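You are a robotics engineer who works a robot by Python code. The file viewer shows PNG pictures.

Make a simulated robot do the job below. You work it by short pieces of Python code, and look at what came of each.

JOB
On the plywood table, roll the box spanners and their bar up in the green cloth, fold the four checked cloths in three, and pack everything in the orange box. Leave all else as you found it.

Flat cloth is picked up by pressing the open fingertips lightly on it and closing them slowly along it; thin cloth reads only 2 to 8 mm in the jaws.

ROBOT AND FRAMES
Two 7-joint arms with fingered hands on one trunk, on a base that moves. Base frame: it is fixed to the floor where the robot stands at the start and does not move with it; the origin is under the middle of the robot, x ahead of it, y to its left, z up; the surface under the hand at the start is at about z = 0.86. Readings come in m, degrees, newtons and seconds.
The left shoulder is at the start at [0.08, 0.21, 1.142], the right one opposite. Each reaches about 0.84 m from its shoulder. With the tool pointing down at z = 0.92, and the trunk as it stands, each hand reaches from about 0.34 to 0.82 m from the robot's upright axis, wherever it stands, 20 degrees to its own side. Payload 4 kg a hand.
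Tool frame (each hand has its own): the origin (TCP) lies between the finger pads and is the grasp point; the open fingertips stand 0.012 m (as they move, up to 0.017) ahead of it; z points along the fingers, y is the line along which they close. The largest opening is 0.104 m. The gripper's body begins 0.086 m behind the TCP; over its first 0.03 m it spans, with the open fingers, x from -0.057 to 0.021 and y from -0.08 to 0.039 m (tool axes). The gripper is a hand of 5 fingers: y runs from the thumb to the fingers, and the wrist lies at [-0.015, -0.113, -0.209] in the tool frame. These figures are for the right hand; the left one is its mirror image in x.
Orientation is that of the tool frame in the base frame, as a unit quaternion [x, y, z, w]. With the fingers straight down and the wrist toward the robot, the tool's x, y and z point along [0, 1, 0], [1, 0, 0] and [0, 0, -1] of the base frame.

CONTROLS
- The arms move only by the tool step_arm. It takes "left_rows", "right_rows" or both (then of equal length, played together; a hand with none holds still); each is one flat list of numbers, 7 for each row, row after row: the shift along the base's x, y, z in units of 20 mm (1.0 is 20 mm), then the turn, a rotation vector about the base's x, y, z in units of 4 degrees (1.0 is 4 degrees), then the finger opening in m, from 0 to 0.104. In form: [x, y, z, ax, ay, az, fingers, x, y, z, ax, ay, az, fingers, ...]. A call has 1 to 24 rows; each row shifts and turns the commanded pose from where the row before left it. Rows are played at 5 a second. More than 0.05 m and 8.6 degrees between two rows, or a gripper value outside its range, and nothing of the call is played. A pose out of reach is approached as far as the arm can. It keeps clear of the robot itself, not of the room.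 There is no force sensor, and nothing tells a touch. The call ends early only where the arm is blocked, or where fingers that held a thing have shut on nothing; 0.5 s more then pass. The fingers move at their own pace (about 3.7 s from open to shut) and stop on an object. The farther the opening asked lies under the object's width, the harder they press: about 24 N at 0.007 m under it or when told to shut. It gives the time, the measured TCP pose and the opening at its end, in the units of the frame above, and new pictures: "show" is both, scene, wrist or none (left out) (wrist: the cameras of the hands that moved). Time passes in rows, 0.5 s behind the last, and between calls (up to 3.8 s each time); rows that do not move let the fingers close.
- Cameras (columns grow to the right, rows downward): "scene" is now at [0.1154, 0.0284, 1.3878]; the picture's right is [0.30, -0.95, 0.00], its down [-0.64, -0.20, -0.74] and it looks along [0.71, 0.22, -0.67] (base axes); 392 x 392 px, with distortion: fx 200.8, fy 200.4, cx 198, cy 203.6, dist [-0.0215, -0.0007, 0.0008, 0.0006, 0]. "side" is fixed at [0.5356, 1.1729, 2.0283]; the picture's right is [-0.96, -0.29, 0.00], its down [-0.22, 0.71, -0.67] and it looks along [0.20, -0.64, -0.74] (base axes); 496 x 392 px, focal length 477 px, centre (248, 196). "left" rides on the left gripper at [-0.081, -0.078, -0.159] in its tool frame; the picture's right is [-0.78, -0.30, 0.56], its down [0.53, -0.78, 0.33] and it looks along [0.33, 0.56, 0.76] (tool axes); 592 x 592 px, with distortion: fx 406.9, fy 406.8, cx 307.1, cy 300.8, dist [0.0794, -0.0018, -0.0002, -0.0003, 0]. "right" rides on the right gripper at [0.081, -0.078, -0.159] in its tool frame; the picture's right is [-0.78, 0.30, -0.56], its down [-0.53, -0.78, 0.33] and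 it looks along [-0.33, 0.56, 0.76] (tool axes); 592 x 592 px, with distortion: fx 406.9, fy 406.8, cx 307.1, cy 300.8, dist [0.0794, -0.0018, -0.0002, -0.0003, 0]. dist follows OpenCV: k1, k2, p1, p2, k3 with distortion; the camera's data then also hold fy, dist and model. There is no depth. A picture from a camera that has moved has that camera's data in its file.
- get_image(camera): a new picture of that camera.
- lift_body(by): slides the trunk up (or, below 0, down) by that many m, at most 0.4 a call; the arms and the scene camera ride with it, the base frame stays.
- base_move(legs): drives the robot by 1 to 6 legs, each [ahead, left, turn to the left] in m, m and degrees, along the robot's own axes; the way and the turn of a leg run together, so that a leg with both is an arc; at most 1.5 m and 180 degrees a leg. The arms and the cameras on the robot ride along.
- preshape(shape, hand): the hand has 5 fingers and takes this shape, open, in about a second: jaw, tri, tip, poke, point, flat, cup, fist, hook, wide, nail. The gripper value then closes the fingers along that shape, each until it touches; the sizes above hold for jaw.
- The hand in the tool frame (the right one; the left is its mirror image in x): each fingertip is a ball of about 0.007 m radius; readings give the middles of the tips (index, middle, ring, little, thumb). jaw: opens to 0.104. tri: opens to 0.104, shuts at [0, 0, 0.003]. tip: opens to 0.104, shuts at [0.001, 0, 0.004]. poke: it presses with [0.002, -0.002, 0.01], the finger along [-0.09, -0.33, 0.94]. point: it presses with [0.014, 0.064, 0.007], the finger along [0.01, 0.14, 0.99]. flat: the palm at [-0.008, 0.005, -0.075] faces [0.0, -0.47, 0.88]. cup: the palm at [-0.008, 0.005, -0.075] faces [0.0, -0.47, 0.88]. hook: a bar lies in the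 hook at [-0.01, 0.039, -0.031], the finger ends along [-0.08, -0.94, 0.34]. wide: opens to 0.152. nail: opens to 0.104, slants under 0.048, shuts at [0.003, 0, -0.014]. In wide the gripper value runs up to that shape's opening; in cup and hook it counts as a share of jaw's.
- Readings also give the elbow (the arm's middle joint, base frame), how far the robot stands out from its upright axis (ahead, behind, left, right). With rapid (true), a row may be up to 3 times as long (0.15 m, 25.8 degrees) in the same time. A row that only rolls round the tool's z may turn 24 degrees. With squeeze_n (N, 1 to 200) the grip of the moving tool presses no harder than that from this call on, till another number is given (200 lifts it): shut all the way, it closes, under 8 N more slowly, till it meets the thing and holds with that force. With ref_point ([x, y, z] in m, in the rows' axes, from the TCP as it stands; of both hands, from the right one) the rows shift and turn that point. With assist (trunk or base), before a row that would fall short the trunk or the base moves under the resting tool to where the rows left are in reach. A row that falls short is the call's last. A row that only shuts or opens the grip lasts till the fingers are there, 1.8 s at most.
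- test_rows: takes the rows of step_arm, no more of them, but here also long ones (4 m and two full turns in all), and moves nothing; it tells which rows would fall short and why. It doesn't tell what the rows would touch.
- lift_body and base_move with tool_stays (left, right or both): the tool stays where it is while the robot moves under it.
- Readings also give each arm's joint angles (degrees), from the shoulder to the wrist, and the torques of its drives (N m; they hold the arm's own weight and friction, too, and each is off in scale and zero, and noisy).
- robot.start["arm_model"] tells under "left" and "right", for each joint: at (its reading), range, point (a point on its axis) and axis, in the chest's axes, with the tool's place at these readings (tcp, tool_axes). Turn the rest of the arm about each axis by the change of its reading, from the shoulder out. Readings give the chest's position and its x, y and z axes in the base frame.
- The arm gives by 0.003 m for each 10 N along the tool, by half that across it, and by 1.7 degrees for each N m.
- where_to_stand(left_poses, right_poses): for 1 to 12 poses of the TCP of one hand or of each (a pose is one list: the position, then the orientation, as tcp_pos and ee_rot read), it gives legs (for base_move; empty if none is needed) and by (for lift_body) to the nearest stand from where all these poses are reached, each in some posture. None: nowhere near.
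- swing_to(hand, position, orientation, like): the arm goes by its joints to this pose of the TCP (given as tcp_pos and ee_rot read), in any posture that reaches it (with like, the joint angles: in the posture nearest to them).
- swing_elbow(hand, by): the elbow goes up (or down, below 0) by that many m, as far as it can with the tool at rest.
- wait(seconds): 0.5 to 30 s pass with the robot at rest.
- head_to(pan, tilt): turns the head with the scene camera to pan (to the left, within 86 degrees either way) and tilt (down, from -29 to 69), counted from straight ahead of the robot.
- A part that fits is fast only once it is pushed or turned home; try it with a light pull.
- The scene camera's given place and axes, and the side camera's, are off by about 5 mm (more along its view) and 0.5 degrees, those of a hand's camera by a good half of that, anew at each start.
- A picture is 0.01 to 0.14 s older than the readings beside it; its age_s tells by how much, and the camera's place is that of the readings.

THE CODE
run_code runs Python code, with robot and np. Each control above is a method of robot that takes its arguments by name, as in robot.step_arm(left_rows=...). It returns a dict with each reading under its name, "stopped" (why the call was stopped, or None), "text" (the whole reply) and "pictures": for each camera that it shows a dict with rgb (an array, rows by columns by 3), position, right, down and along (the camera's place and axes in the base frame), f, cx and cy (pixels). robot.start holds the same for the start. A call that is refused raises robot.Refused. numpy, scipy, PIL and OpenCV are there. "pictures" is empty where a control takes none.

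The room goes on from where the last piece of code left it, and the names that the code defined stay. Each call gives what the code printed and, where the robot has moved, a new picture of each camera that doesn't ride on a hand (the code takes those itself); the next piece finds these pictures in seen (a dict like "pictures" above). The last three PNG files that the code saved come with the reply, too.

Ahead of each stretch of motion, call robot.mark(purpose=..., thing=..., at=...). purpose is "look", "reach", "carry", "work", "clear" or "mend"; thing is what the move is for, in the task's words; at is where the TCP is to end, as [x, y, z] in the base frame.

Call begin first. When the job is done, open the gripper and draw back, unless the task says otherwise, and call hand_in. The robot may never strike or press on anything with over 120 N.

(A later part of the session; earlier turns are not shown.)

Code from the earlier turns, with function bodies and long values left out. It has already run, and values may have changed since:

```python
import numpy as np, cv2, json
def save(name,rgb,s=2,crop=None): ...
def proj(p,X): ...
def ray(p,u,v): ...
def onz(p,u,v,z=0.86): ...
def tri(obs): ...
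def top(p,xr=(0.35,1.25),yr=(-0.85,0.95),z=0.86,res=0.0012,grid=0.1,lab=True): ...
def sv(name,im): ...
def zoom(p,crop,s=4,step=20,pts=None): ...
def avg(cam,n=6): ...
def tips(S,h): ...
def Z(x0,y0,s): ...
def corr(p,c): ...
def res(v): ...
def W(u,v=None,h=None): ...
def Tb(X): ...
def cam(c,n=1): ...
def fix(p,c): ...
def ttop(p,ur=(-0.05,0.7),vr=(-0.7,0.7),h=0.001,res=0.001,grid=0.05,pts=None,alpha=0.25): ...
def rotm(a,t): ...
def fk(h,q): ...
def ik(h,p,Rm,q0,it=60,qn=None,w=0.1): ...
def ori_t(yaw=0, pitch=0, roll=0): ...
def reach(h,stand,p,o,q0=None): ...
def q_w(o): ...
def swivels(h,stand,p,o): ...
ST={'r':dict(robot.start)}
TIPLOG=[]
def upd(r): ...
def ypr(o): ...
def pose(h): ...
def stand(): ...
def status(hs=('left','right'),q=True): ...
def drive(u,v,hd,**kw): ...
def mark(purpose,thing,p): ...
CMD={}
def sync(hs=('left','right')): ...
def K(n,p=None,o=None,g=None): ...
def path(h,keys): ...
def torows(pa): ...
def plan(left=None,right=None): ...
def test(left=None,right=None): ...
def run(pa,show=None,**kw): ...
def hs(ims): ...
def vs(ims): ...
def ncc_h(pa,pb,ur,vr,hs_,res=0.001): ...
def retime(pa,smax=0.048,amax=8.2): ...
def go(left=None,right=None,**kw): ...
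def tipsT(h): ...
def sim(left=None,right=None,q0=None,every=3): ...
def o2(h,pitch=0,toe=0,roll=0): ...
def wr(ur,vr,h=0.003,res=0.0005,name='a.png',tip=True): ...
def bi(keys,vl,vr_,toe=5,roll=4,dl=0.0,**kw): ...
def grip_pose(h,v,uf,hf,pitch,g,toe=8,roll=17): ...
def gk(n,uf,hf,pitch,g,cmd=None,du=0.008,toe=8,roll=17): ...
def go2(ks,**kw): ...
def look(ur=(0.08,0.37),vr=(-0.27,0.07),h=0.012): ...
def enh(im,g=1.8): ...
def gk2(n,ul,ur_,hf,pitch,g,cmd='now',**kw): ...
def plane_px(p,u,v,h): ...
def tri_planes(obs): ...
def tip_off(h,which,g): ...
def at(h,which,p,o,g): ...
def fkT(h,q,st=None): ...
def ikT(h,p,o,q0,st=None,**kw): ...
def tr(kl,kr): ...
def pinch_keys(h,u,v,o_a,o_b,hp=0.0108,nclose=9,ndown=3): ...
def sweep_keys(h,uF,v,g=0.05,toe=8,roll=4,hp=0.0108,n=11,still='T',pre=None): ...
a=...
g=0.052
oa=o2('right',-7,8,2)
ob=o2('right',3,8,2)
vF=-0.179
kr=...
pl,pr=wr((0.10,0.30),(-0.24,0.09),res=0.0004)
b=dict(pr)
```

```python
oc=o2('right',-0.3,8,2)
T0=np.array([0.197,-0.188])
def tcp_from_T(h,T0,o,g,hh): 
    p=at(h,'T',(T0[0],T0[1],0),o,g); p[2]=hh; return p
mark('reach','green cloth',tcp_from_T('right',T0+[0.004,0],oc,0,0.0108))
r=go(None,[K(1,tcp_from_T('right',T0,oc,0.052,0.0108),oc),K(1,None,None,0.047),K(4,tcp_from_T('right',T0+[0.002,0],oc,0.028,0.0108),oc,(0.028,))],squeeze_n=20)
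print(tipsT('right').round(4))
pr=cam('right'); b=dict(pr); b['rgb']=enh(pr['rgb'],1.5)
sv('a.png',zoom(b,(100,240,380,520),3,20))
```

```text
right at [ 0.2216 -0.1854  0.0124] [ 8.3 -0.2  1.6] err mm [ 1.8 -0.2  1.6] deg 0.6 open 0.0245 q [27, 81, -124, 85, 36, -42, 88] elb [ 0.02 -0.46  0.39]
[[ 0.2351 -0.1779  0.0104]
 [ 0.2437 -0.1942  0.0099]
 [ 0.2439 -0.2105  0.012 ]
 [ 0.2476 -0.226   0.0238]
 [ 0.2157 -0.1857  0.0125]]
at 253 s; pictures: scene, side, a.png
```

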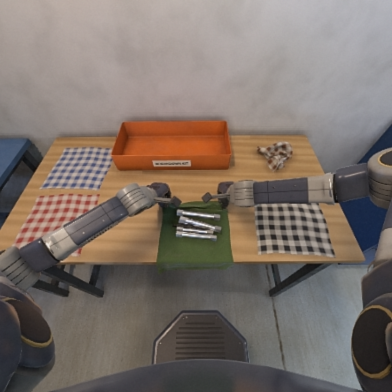

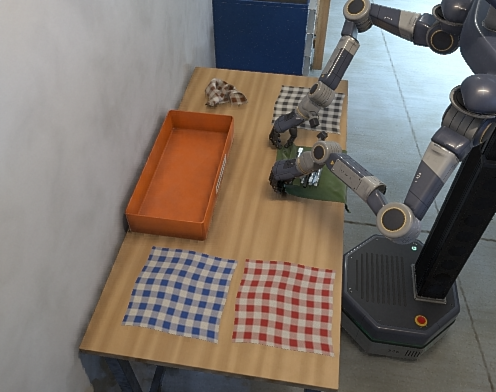

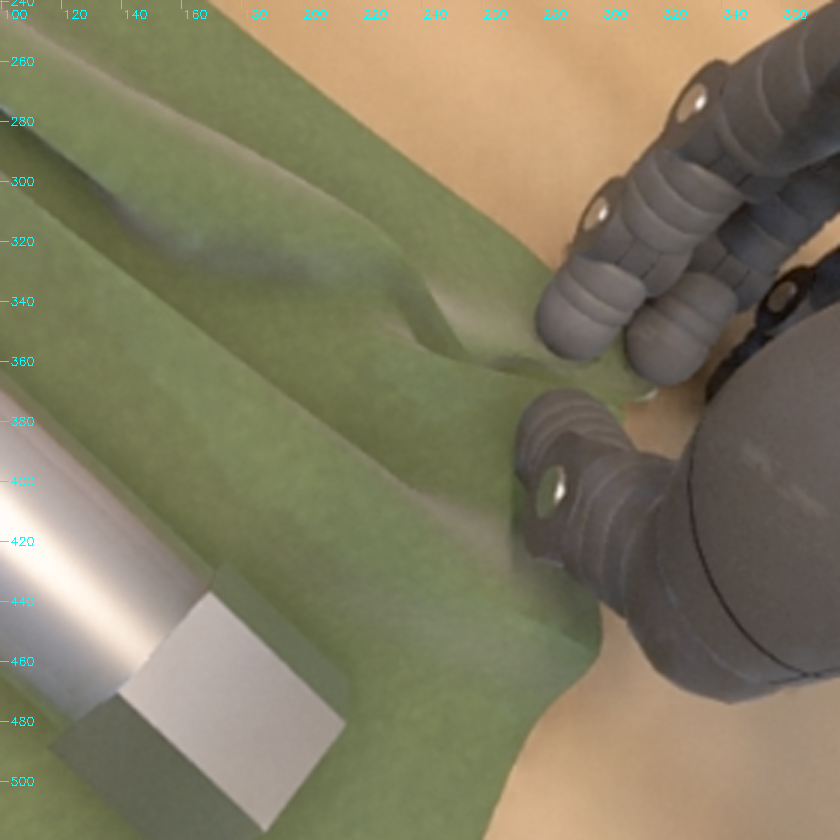

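```python
pl=cam('left'); pd=cam('side',4)
a=dict(pl); a['rgb']=enh(pl['rgb'],1.8)
c=proj(pd,W(np.array([0.22,-0.185,0.03]))).astype(int)
d=dict(pd); d['rgb']=enh(pd['rgb'],1.8)
sv('a.png',hs([zoom(a,(432,0,592,200),4,20),zoom(d,(c[0]-30,c[1]-30,c[0]+30,c[1]+25),12,0)]))
b=dict(pr); b['rgb']=enh(pr['rgb'],2.0)
sv('b.png',zoom(b,(220,300,360,480),6,20,pts=[proj(pr,W(x)) for x in tipsT('right')]))
for i in range(3):
    r=robot.get_image(camera='right'); print(r.get('right_fingertips'),r.get('right_opening'))
print(r.keys())
```

```text
None None
None None
None None
dict_keys(['stopped', 'text', 'taken', 'pictures'])
at 253 s; pictures: a.png, b.png
```

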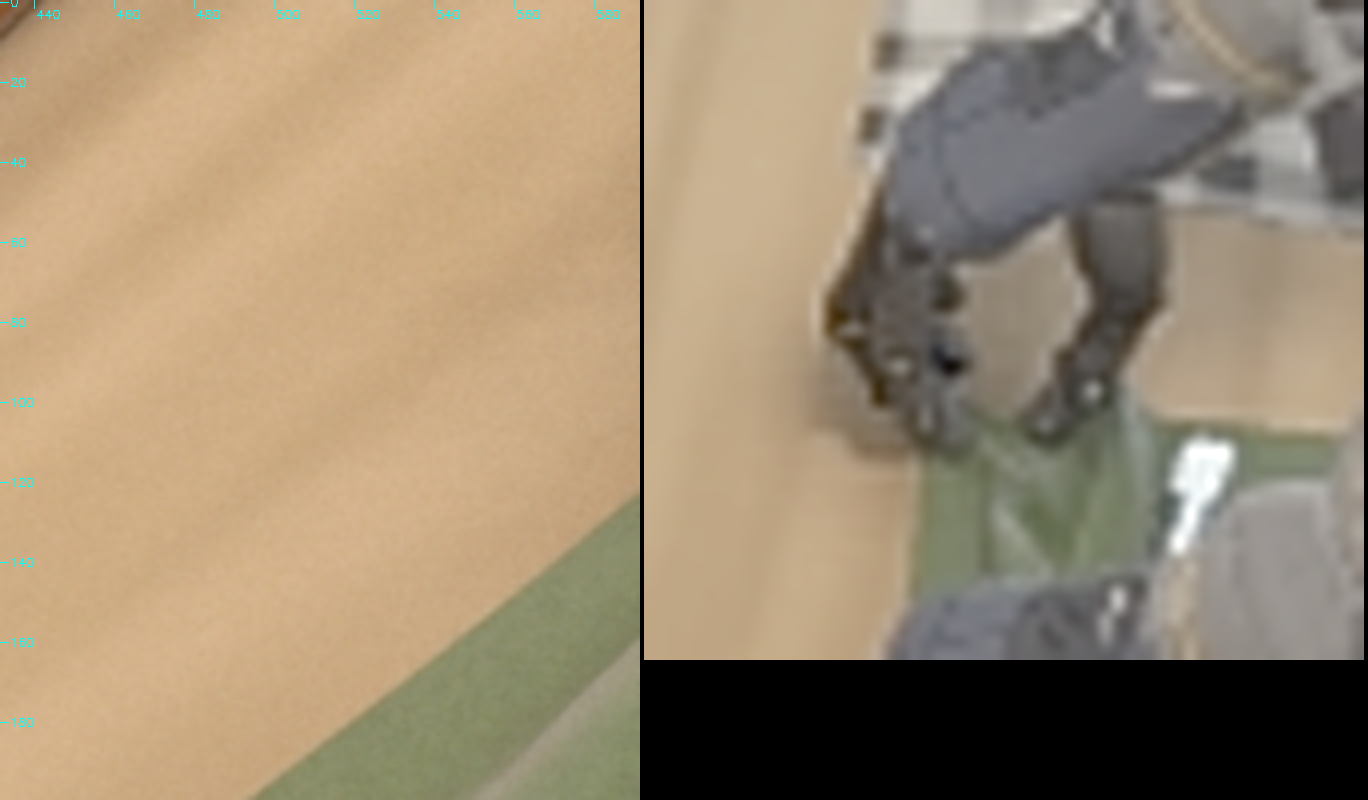

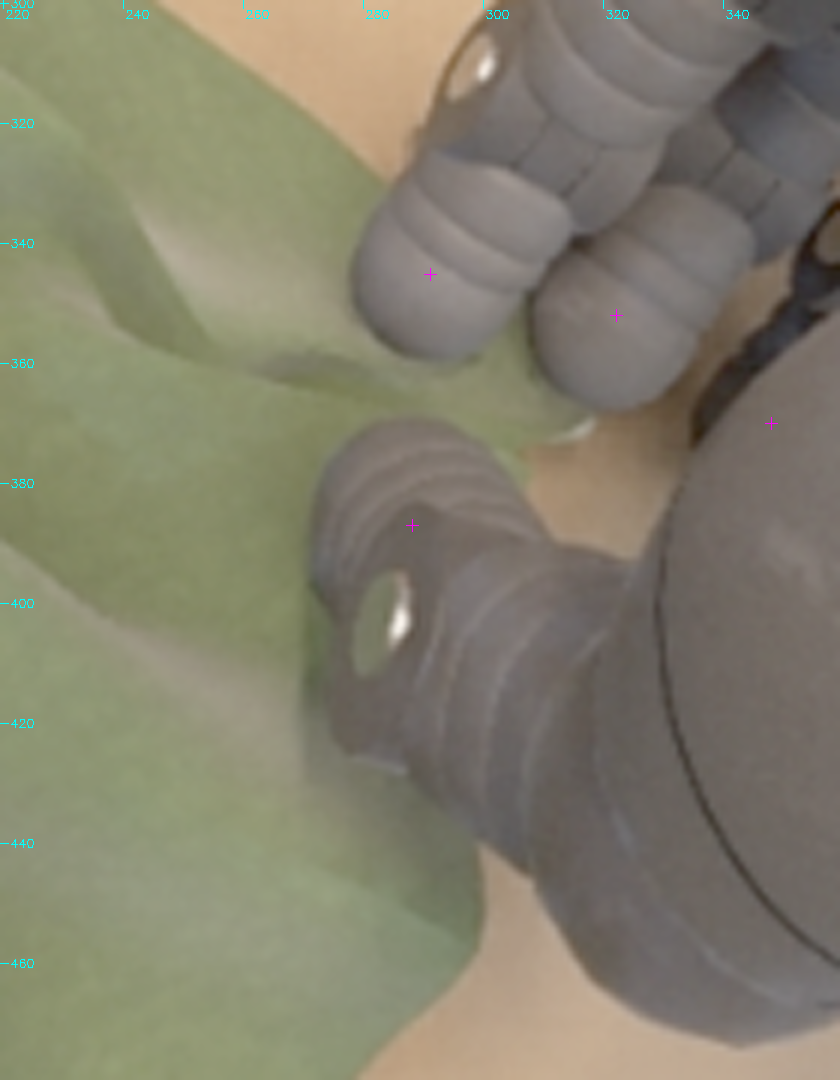

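```python
c=CMD['right'].copy()
r=go(None,[K(2,c[:3]+[0,0,-0.001],o2('right',4,8,2))],squeeze_n=20)
print(tipsT('right').round(4)); print(np.round(ST['r']['right_fingertips'],4))
print(r['text'])
```

```text
right at [ 0.2205 -0.1848  0.0137] [8.4 3.5 1.1] err mm [0.6 0.4 3.9] deg 0.7 open 0.0205 q [28, 79, -124, 87, 27, -44, 93] elb [ 0.01 -0.46  0.38]
[[ 0.2372 -0.1762  0.0105]
 [ 0.2411 -0.1929  0.0101]
 [ 0.2384 -0.21    0.0138]
 [ 0.2405 -0.2242  0.0264]
 [ 0.2077 -0.1871  0.0105]]
[[ 0.006   0.0176  0.0044]
 [-0.0111  0.019   0.0046]
 [-0.0275  0.0141  0.0003]
 [-0.0416  0.0149 -0.0126]
 [-0.0004 -0.0131  0.0024]]
time_s: 253.9
left_tcp_pos: [0.7387, 0.1191, 0.8951]
left_ee_rot: [0.71, 0.703, -0.004, 0.044]
left_opening: 0.0027
left_shape: jaw
left_fingertips: [[-0.0068, 0.013, 0.0057], [0.0107, 0.0081, 0.0014], [0.027, 0.005, -0.0002], [0.0433, 0.0074, -0.0123], [-0.001, -0.0014, 0.0008]]
left_joint angles: [50.2, 51.0, -97.2, 94.6, 23.8, -55.4, 49.8]
left_joint torques: [-0.09, 8.83, 4.42, 4.48, -0.56, 0.76, -0.06]
left_elbow: [0.392, 0.353, 1.098]
right_tcp_pos: [0.7858, -0.0885, 0.8727]
right_ee_rot: [0.6, 0.799, 0.03, 0.011]
right_opening: 0.0205
right_shape: jaw
right_fingertips: [[0.006, 0.0176, 0.0044], [-0.0111, 0.019, 0.0046], [-0.0275, 0.0141, 0.0003], [-0.0416, 0.0149, -0.0126], [-0.0004, -0.0131, 0.0024]]
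right_joint angles: [27.9, 78.9, -123.8, 86.9, 27.1, -43.8, 92.6]
right_joint torques: [-0.13, 9.7, 2.58, 1.35, 0.19, 0.01, -0.27]
right_elbow: [0.617, -0.389, 1.238]
right joints allow a turn about the tool's z of: [150.0, -150.0]
trunk travel left (down, up): [-0.66, 0.18]
robot x, y, heading: [0.2361, -0.0764, 7.9]
stands out: [0.6, 0.27, 0.48, 0.44]
chest position: [0.2372, -0.0749, 1.2851]
chest axes: [[0.9903, 0.139, -0.0017], [-0.139, 0.9903, -0.0002], [0.0017, 0.0005, 1.0]]
head pan, tilt: [0.0, 55.0]
at 254 s; pictures: scene, side
```

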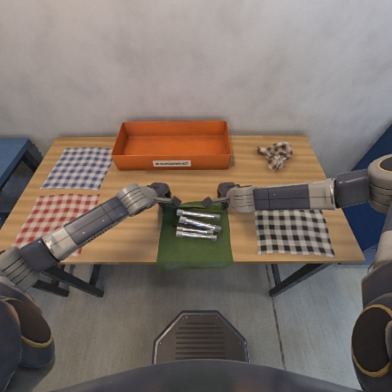

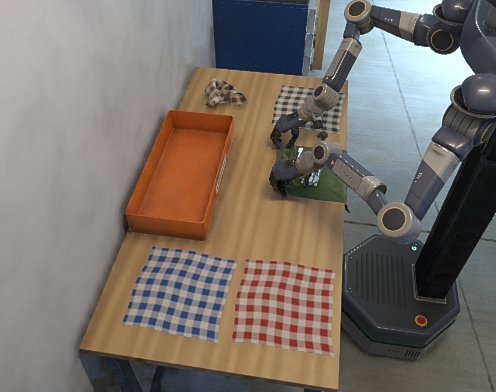

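```python
pl,pr=wr((0.10,0.30),(-0.24,0.09),res=0.0004)
b=dict(pr); b['rgb']=enh(pr['rgb'],1.5)
sv('a.png',zoom(b,(100,240,380,520),3,20))
```

```text
at 254 s; pictures: b.png, a.png
```

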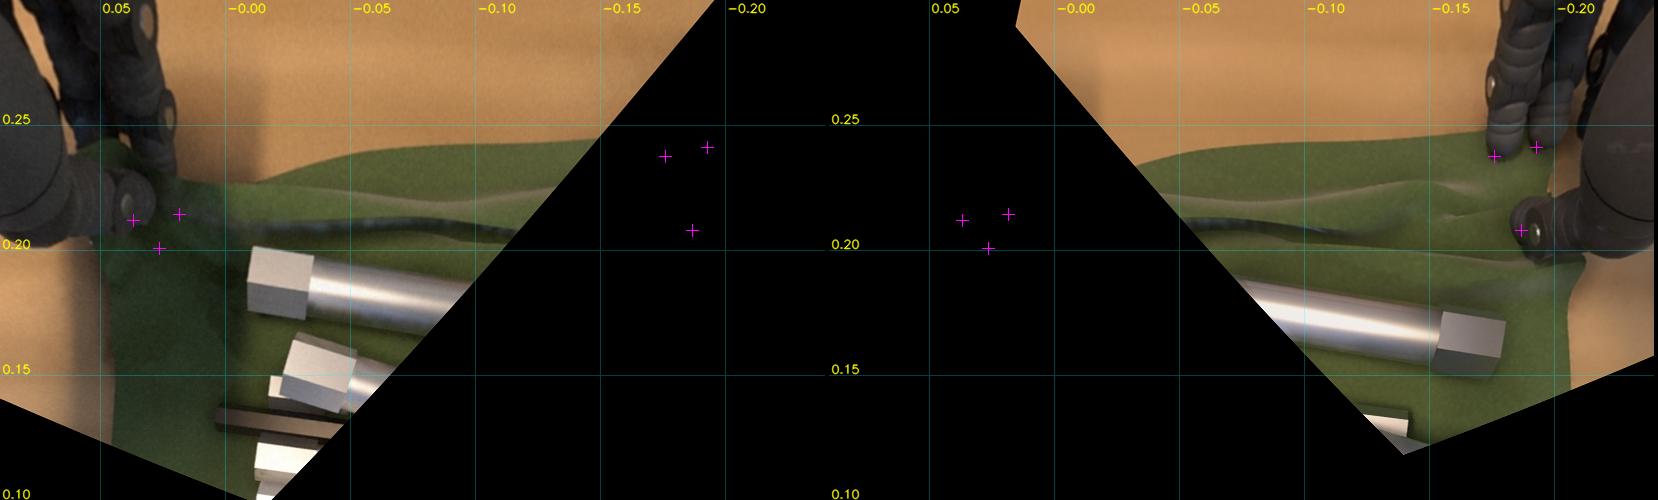

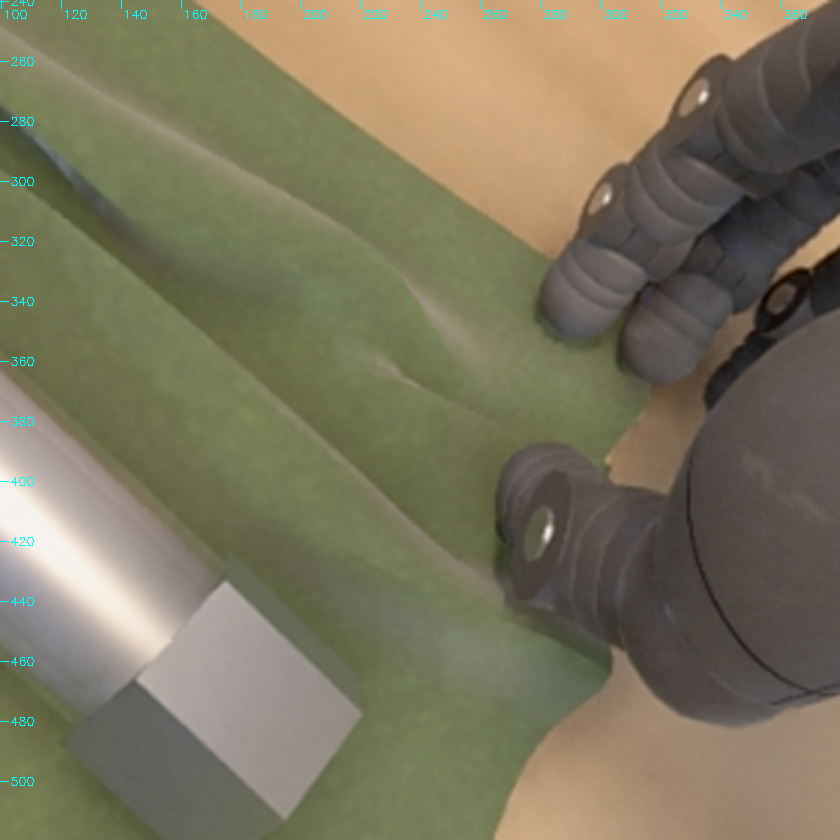

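```python
g=0.054
oa=o2('right',-7,8,2); ob=o2('right',1.0,8,2)
kr=[K(2,at('right','F',(0.241,-0.1825,0.0092),oa,0.022),oa),K(7,at('right','F',(0.266,-0.181,0.0092),oa,g),oa,(g,)),K(1)]
p=at('right','F',(0.266,-0.181,0.0),ob,g); p[2]=0.0136
kr+=[K(3,p,ob)]
mark('mend','green cloth',p)
r=go(None,kr,squeeze_n=4)
print(tipsT('right').round(4)); print(np.round(ST['r']['right_fingertips'],4))
pr=cam('right'); b=dict(pr); b['rgb']=enh(pr['rgb'],1.5)
sv('a.png',zoom(b,(100,240,380,520),3,20))
```

```text
right at [ 0.2328 -0.1857  0.0144] [8.4 0.9 1.5] err mm [0.6 0.1 0.8] deg 0.6 open 0.0535 q [26, 81, -124, 83, 36, -41, 87] elb [ 0.02 -0.45  0.39]
[[ 0.2649 -0.1764  0.0109]
 [ 0.2691 -0.1912  0.0097]
 [ 0.2718 -0.2077  0.0144]
 [ 0.2757 -0.223   0.026 ]
 [ 0.1988 -0.1906  0.0117]]
[[ 0.0044  0.033   0.0041]
 [-0.0109  0.035   0.0049]
 [-0.0275  0.0353 -0.0002]
 [-0.0429  0.0371 -0.0122]
 [ 0.0001 -0.0344  0.0022]]
at 257 s; pictures: scene, side, a.png
```

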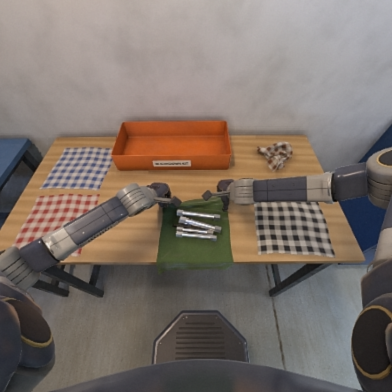

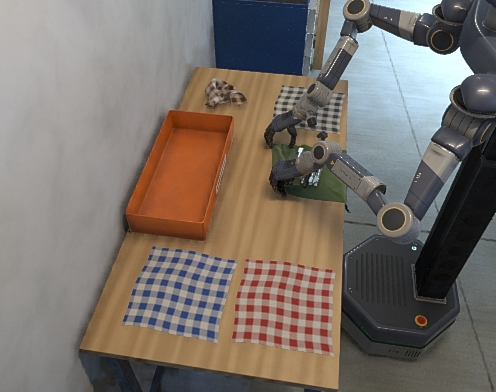

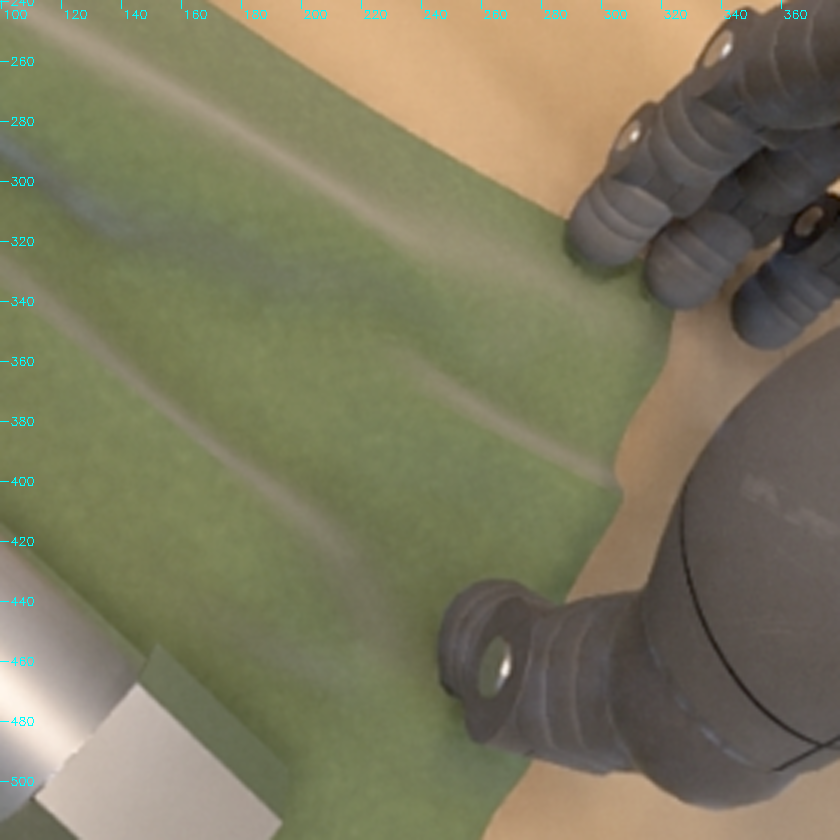

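```python
oc=o2('right',1.8,8,2)
T0=np.array([0.199,-0.190])
mark('reach','green cloth',tcp_from_T('right',T0+[0.003,0],oc,0,0.013))
r=go(None,[K(1,tcp_from_T('right',T0,oc,0.054,0.0128),oc),K(1,None,None,0.050),K(6,tcp_from_T('right',T0+[0.001,0],oc,0.029,0.0128),oc,(0.029,))],squeeze_n=4)
print(tipsT('right').round(4)); print(np.round(ST['r']['right_fingertips'],4))
pr=cam('right'); b=dict(pr); b['rgb']=enh(pr['rgb'],1.5)
sv('a.png',zoom(b,(100,240,380,520),3,20))
```

```text
right at [ 0.2214 -0.1864  0.0138] [8.4 1.5 1.4] err mm [0.2 0.7 1. ] deg 0.6 open 0.0288 q [28, 80, -124, 86, 32, -42, 90] elb [ 0.01 -0.46  0.39]
[[ 0.2402 -0.1774  0.0104]
 [ 0.2454 -0.1939  0.0096]
 [ 0.245  -0.2112  0.0143]
 [ 0.2478 -0.2258  0.0254]
 [ 0.2028 -0.1896  0.0114]]
[[ 0.006   0.0199  0.0041]
 [-0.0111  0.0226  0.0045]
 [-0.028   0.0198 -0.0007]
 [-0.0426  0.0207 -0.0121]
 [-0.0005 -0.0189  0.0019]]
at 259 s; pictures: scene, side, a.png
```

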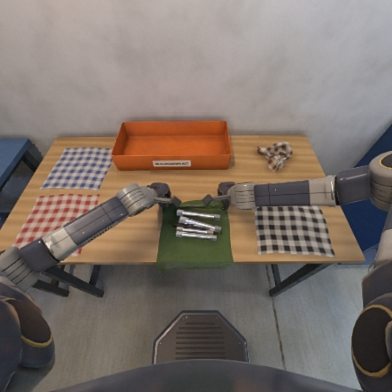

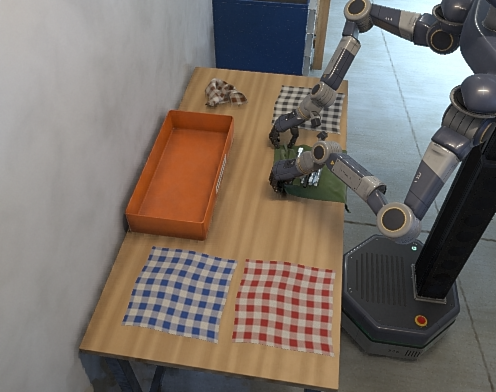

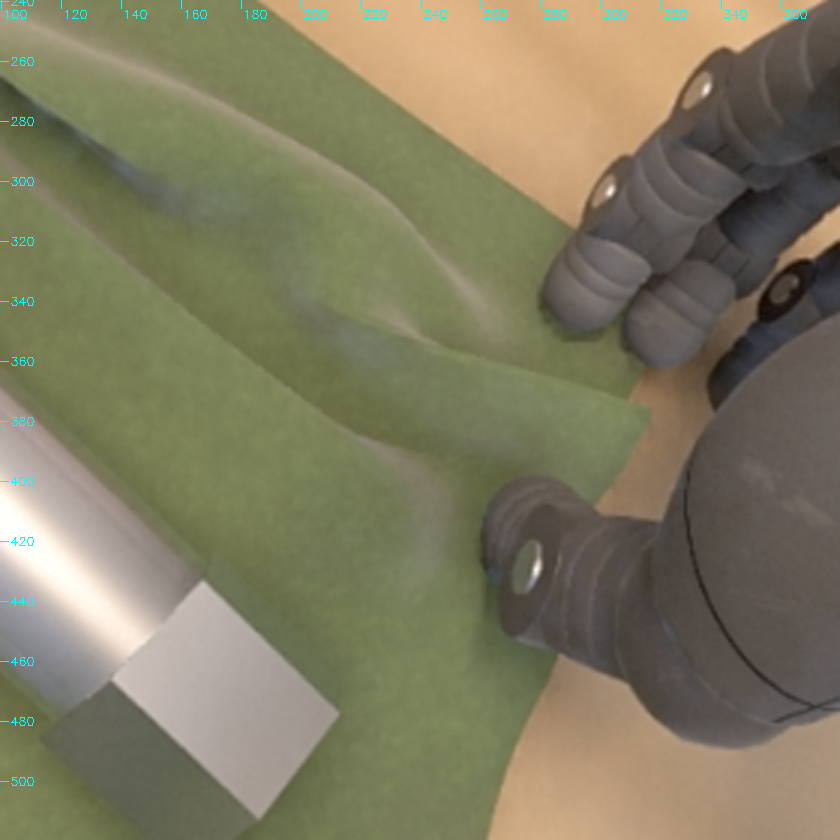

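```python
od=o2('right',3.5,8,2)
r=go(None,[K(8,tcp_from_T('right',T0+[0.003,0],od,0.0,0.0126),od,(0.0,)),K(2)],squeeze_n=4)
print(tipsT('right').round(4)); print(np.round(ST['r']['right_fingertips'],4))
pr=cam('right'); b=dict(pr); b['rgb']=enh(pr['rgb'],1.5)
sv('a.png',zoom(b,(100,240,380,520),3,20))
```

```text
right at [ 0.2093 -0.1889  0.0133] [8.5 3.2 1.1] err mm [0.6 0.3 0.7] deg 0.7 open 0.012 q [30, 78, -124, 90, 26, -45, 93] elb [ 0.01 -0.47  0.38]
[[ 0.2202 -0.1815  0.0098]
 [ 0.2239 -0.1974  0.0098]
 [ 0.2229 -0.2145  0.0138]
 [ 0.226  -0.2305  0.0253]
 [ 0.2004 -0.1905  0.0101]]
[[ 0.0056  0.0117  0.0043]
 [-0.0107  0.013   0.004 ]
 [-0.0274  0.0097 -0.0005]
 [-0.0434  0.011  -0.0122]
 [-0.0004 -0.0092  0.0027]]
at 262 s; pictures: scene, side, a.png
```

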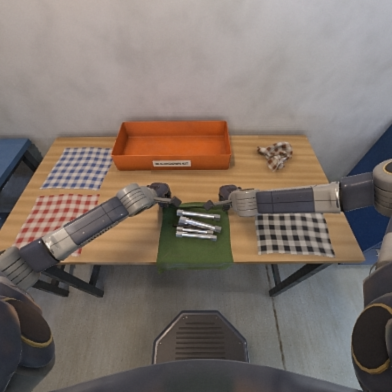

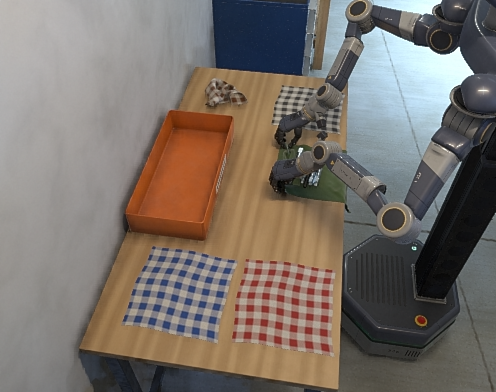

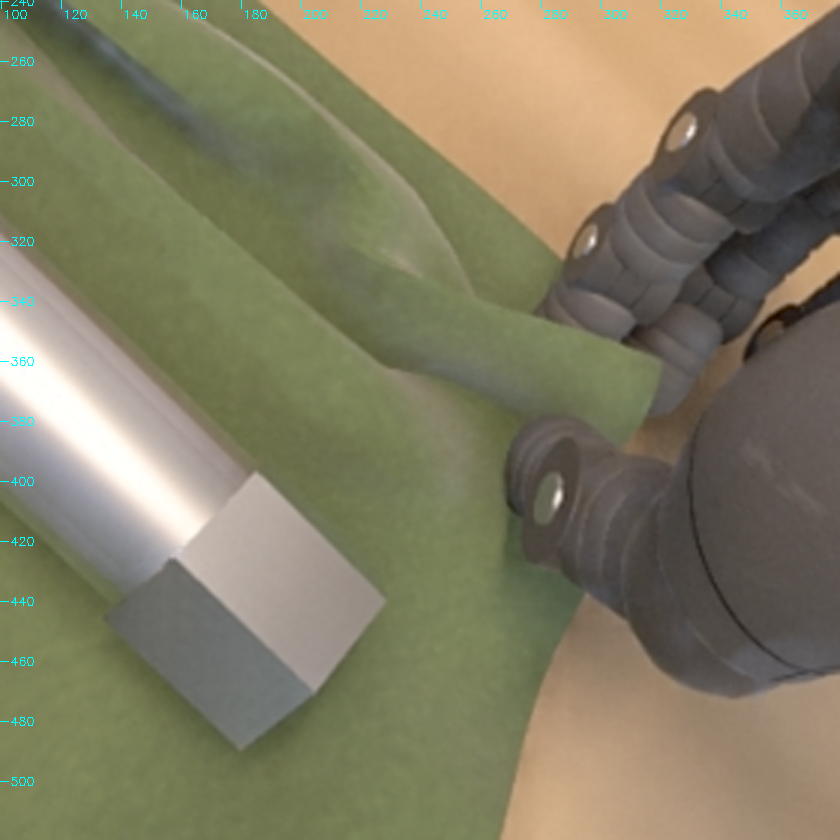

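```python
c=CMD['right'].copy()
mark('work','green cloth',(0.222,-0.186,0.036))
r=go(None,[K(4,c[:3]+[0,0,0.0006]),K(4,(0.222,-0.186,0.036),o2('right',3.5,8,4))],squeeze_n=14)
print(np.round(ST['r']['right_fingertips'],4))
pl,pr,ps,pd=look((-0.06,0.36),(-0.30,0.1),0.012)
```

```text
right at [ 0.2226 -0.1863  0.0363] [8.5 3.4 3.1] err mm [ 0.6 -0.3  0.3] deg 0.6 open 0.0037 q [30, 82, -122, 90, 31, -42, 91] elb [ 0.01 -0.47  0.4 ]
[[ 0.0061  0.0091  0.0041]
 [-0.0112  0.0075  0.0028]
 [-0.0285  0.0044  0.    ]
 [-0.0426  0.006  -0.0125]
 [ 0.     -0.0055  0.001 ]]
at 265 s; pictures: scene, side, a.png, b.png
```

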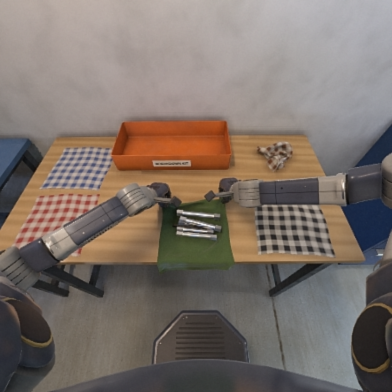

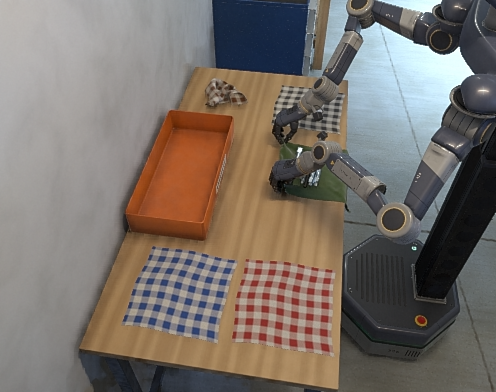

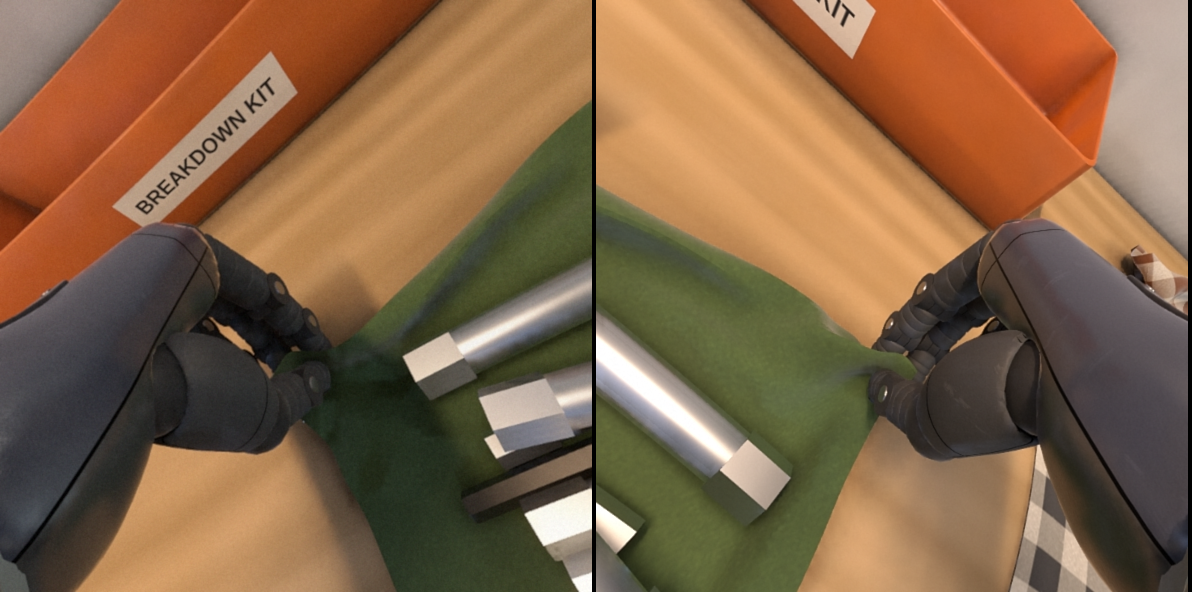

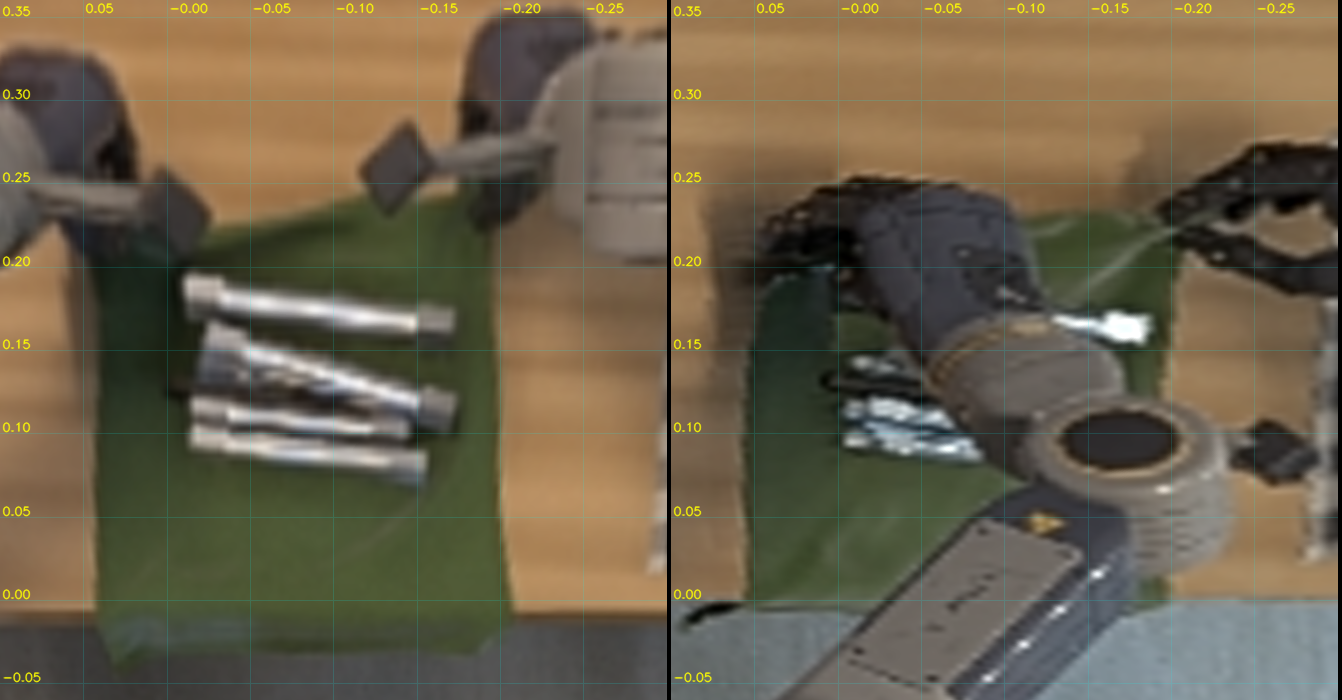

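```python
oL=o2('left',3.5,8,4); oR=o2('right',3.5,8,4)
kl=[K(7,(0.268,0.028,0.032),oL),K(3,(0.258,0.028,0.048),'X'),K(6,(0.212,0.028,0.076),oL)]
kr=[K(7,(0.283,-0.187,0.032),oR),K(3,(0.268,-0.187,0.053),'X'),K(6,(0.212,-0.187,0.086),oR)]
mark('work','green cloth',(0.212,-0.187,0.086))
r=go(kl,kr,squeeze_n=16)
pl,pr,ps,pd=look((-0.06,0.36),(-0.30,0.1),0.012)
```

```text
left at [0.2116 0.028  0.0756] [-8.3  3.1 -3.9] err mm [-0.4  0.  -0.4] deg 0.6 open 0.002 q [48, 55, -93, 97, 29, -60, 49] elb [-0.1   0.31  0.26]
right at [ 0.2131 -0.1876  0.0862] [8.5 3.4 3. ] err mm [ 1.1 -0.6  0.2] deg 0.7 open 0.003 q [32, 90, -120, 97, 37, -45, 90] elb [ 0.   -0.48  0.44]
at 269 s; pictures: scene, side, a.png, b.png
```

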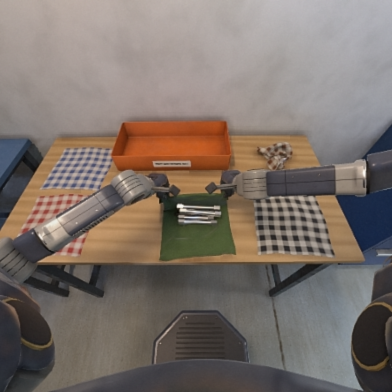

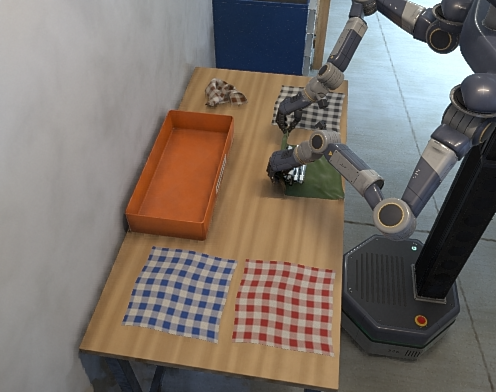

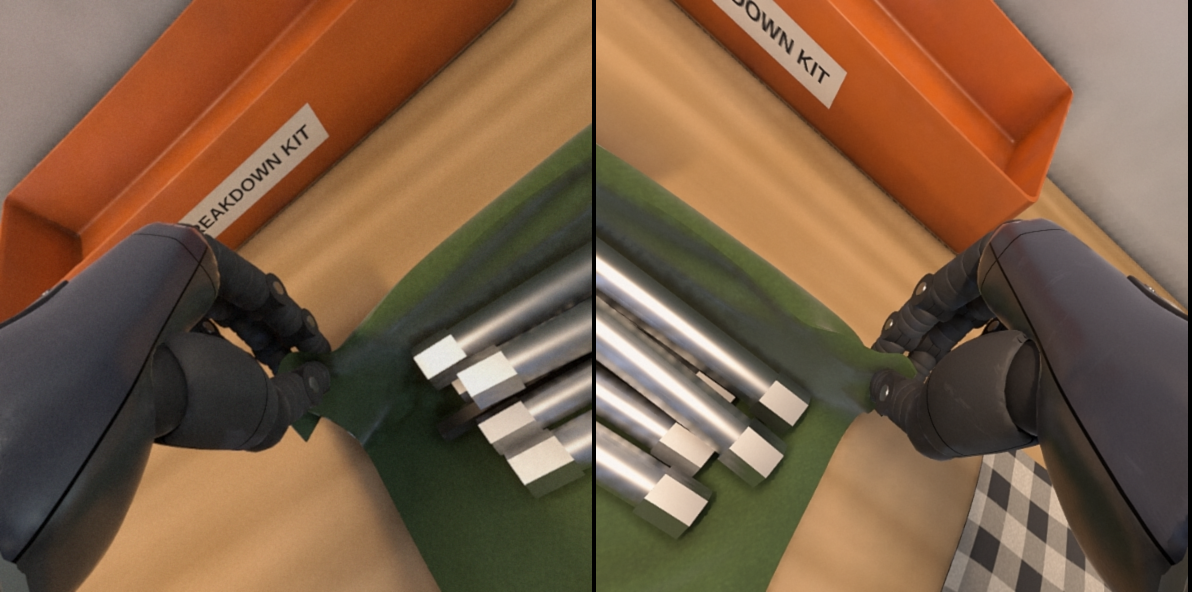

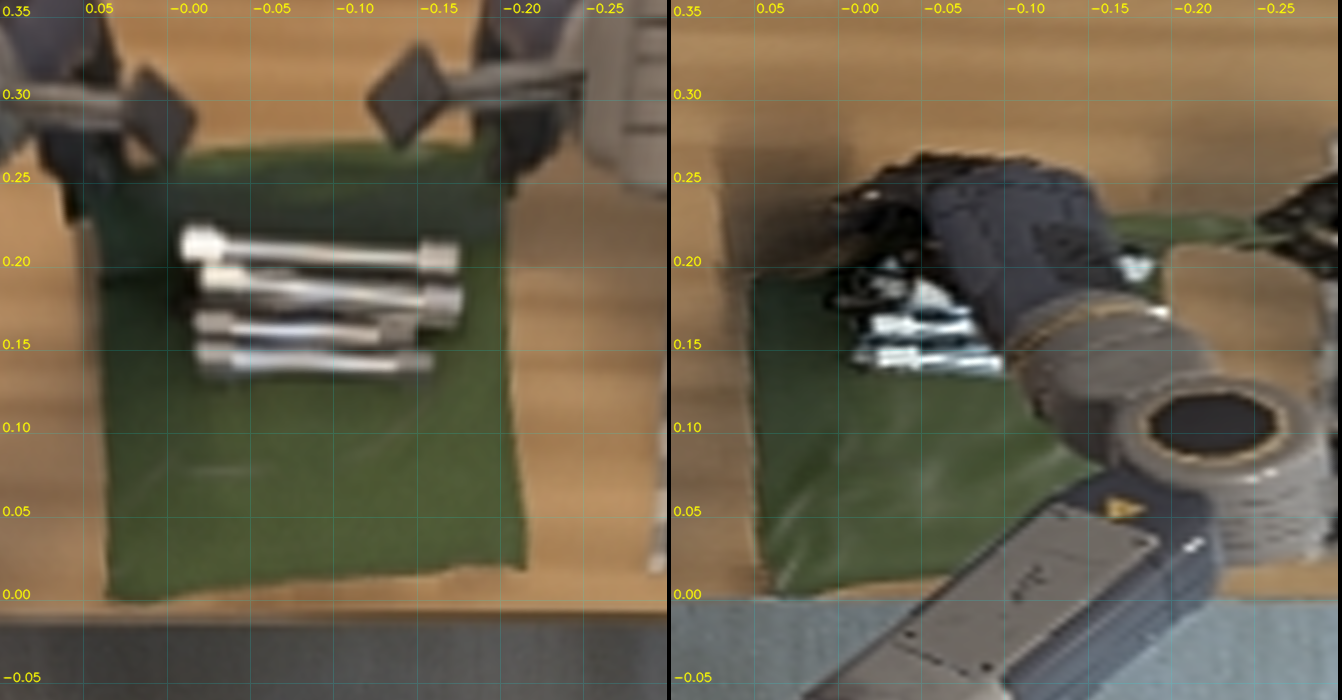

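```python
kl=[K(5,(0.190,0.028,0.096),oL)]
kr=[K(5,(0.188,-0.187,0.106),oR)]
mark('work','green cloth',(0.188,-0.187,0.106))
r=go(kl,kr,squeeze_n=16)
pl,pr,ps,pd=look((-0.06,0.36),(-0.30,0.1),0.012)
```

```text
left at [0.1891 0.0281 0.096 ] [-8.1  3.2 -4. ] err mm [-0.9  0.1 -0. ] deg 0.5 open 0.002 q [51, 57, -93, 104, 30, -64, 51] elb [-0.1   0.32  0.26]
right at [ 0.1889 -0.1873  0.1066] [8.5 3.5 3. ] err mm [ 0.9 -0.3  0.6] deg 0.6 open 0.003 q [34, 94, -119, 104, 38, -48, 92] elb [-0.   -0.49  0.45]
at 270 s; pictures: scene, side, a.png, b.png
```

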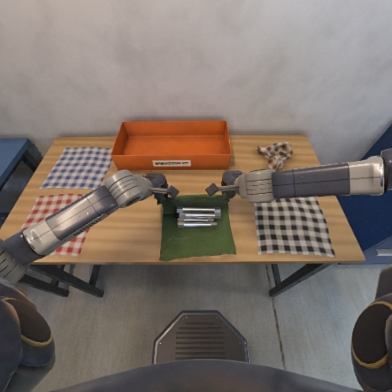

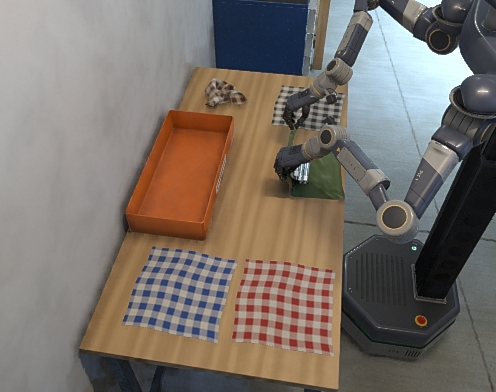

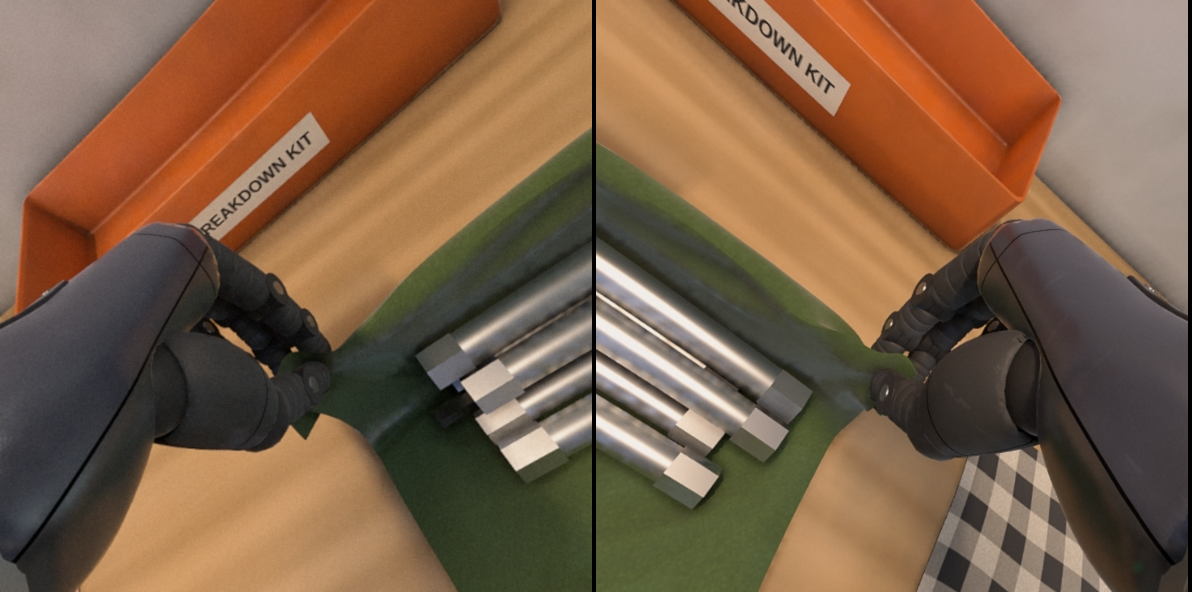

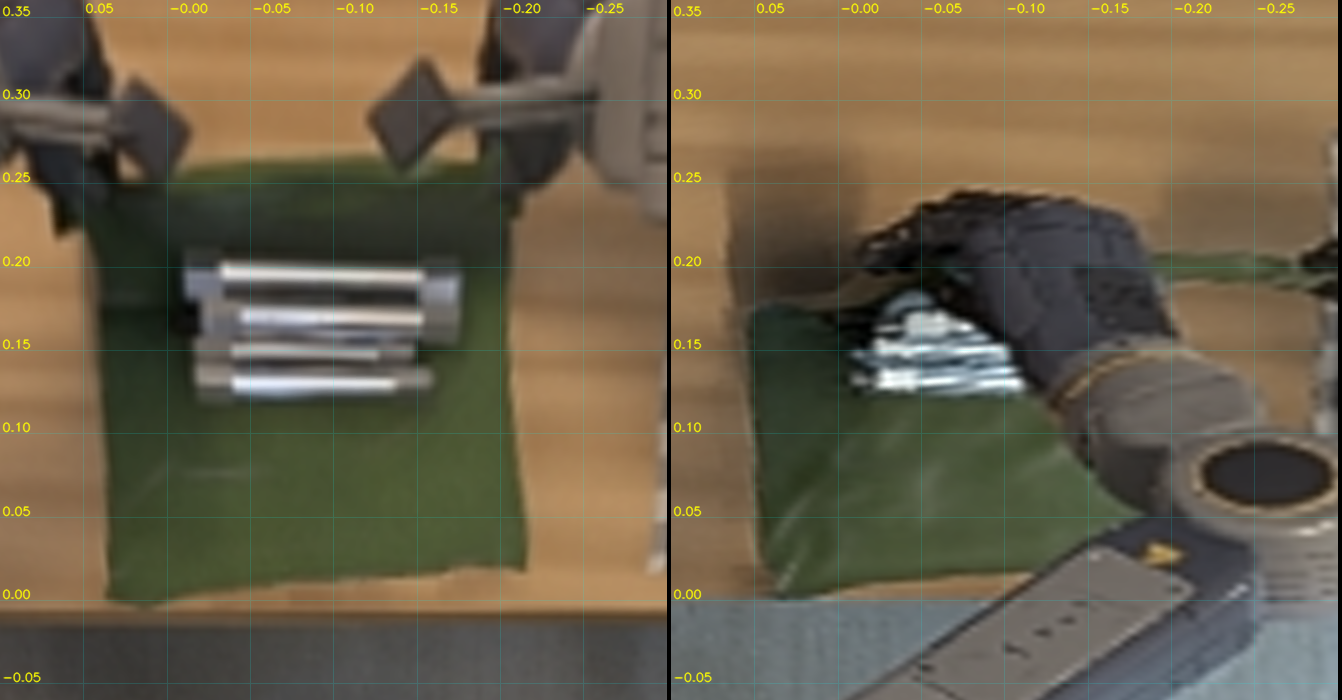

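```python
kl=[K(3,(0.160,0.028,0.086),'X'),K(3,(0.136,0.028,0.064),oL),K(5,None,None,0.03)]
kr=[K(3,(0.156,-0.188,0.094),'X'),K(3,(0.129,-0.189,0.068),oR),K(5,None,None,0.03)]
mark('work','green cloth',(0.129,-0.189,0.068))
r=go(kl,kr,squeeze_n=16)
pl,pr,ps,pd=look((-0.06,0.36),(-0.30,0.1),0.012)
```

```text
left at [0.1351 0.028  0.0647] [-8.3  3.1 -3.9] err mm [-0.9  0.   0.7] deg 0.6 open 0.0318 q [61, 50, -105, 111, 19, -63, 54] elb [-0.15  0.33  0.24]
right at [ 0.13   -0.1896  0.0689] [8.5 3.4 3.1] err mm [ 1.  -0.6  0.9] deg 0.6 open 0.031 q [37, 85, -124, 112, 23, -55, 101] elb [-0.01 -0.5   0.41]
at 273 s; pictures: scene, side, a.png, b.png
```

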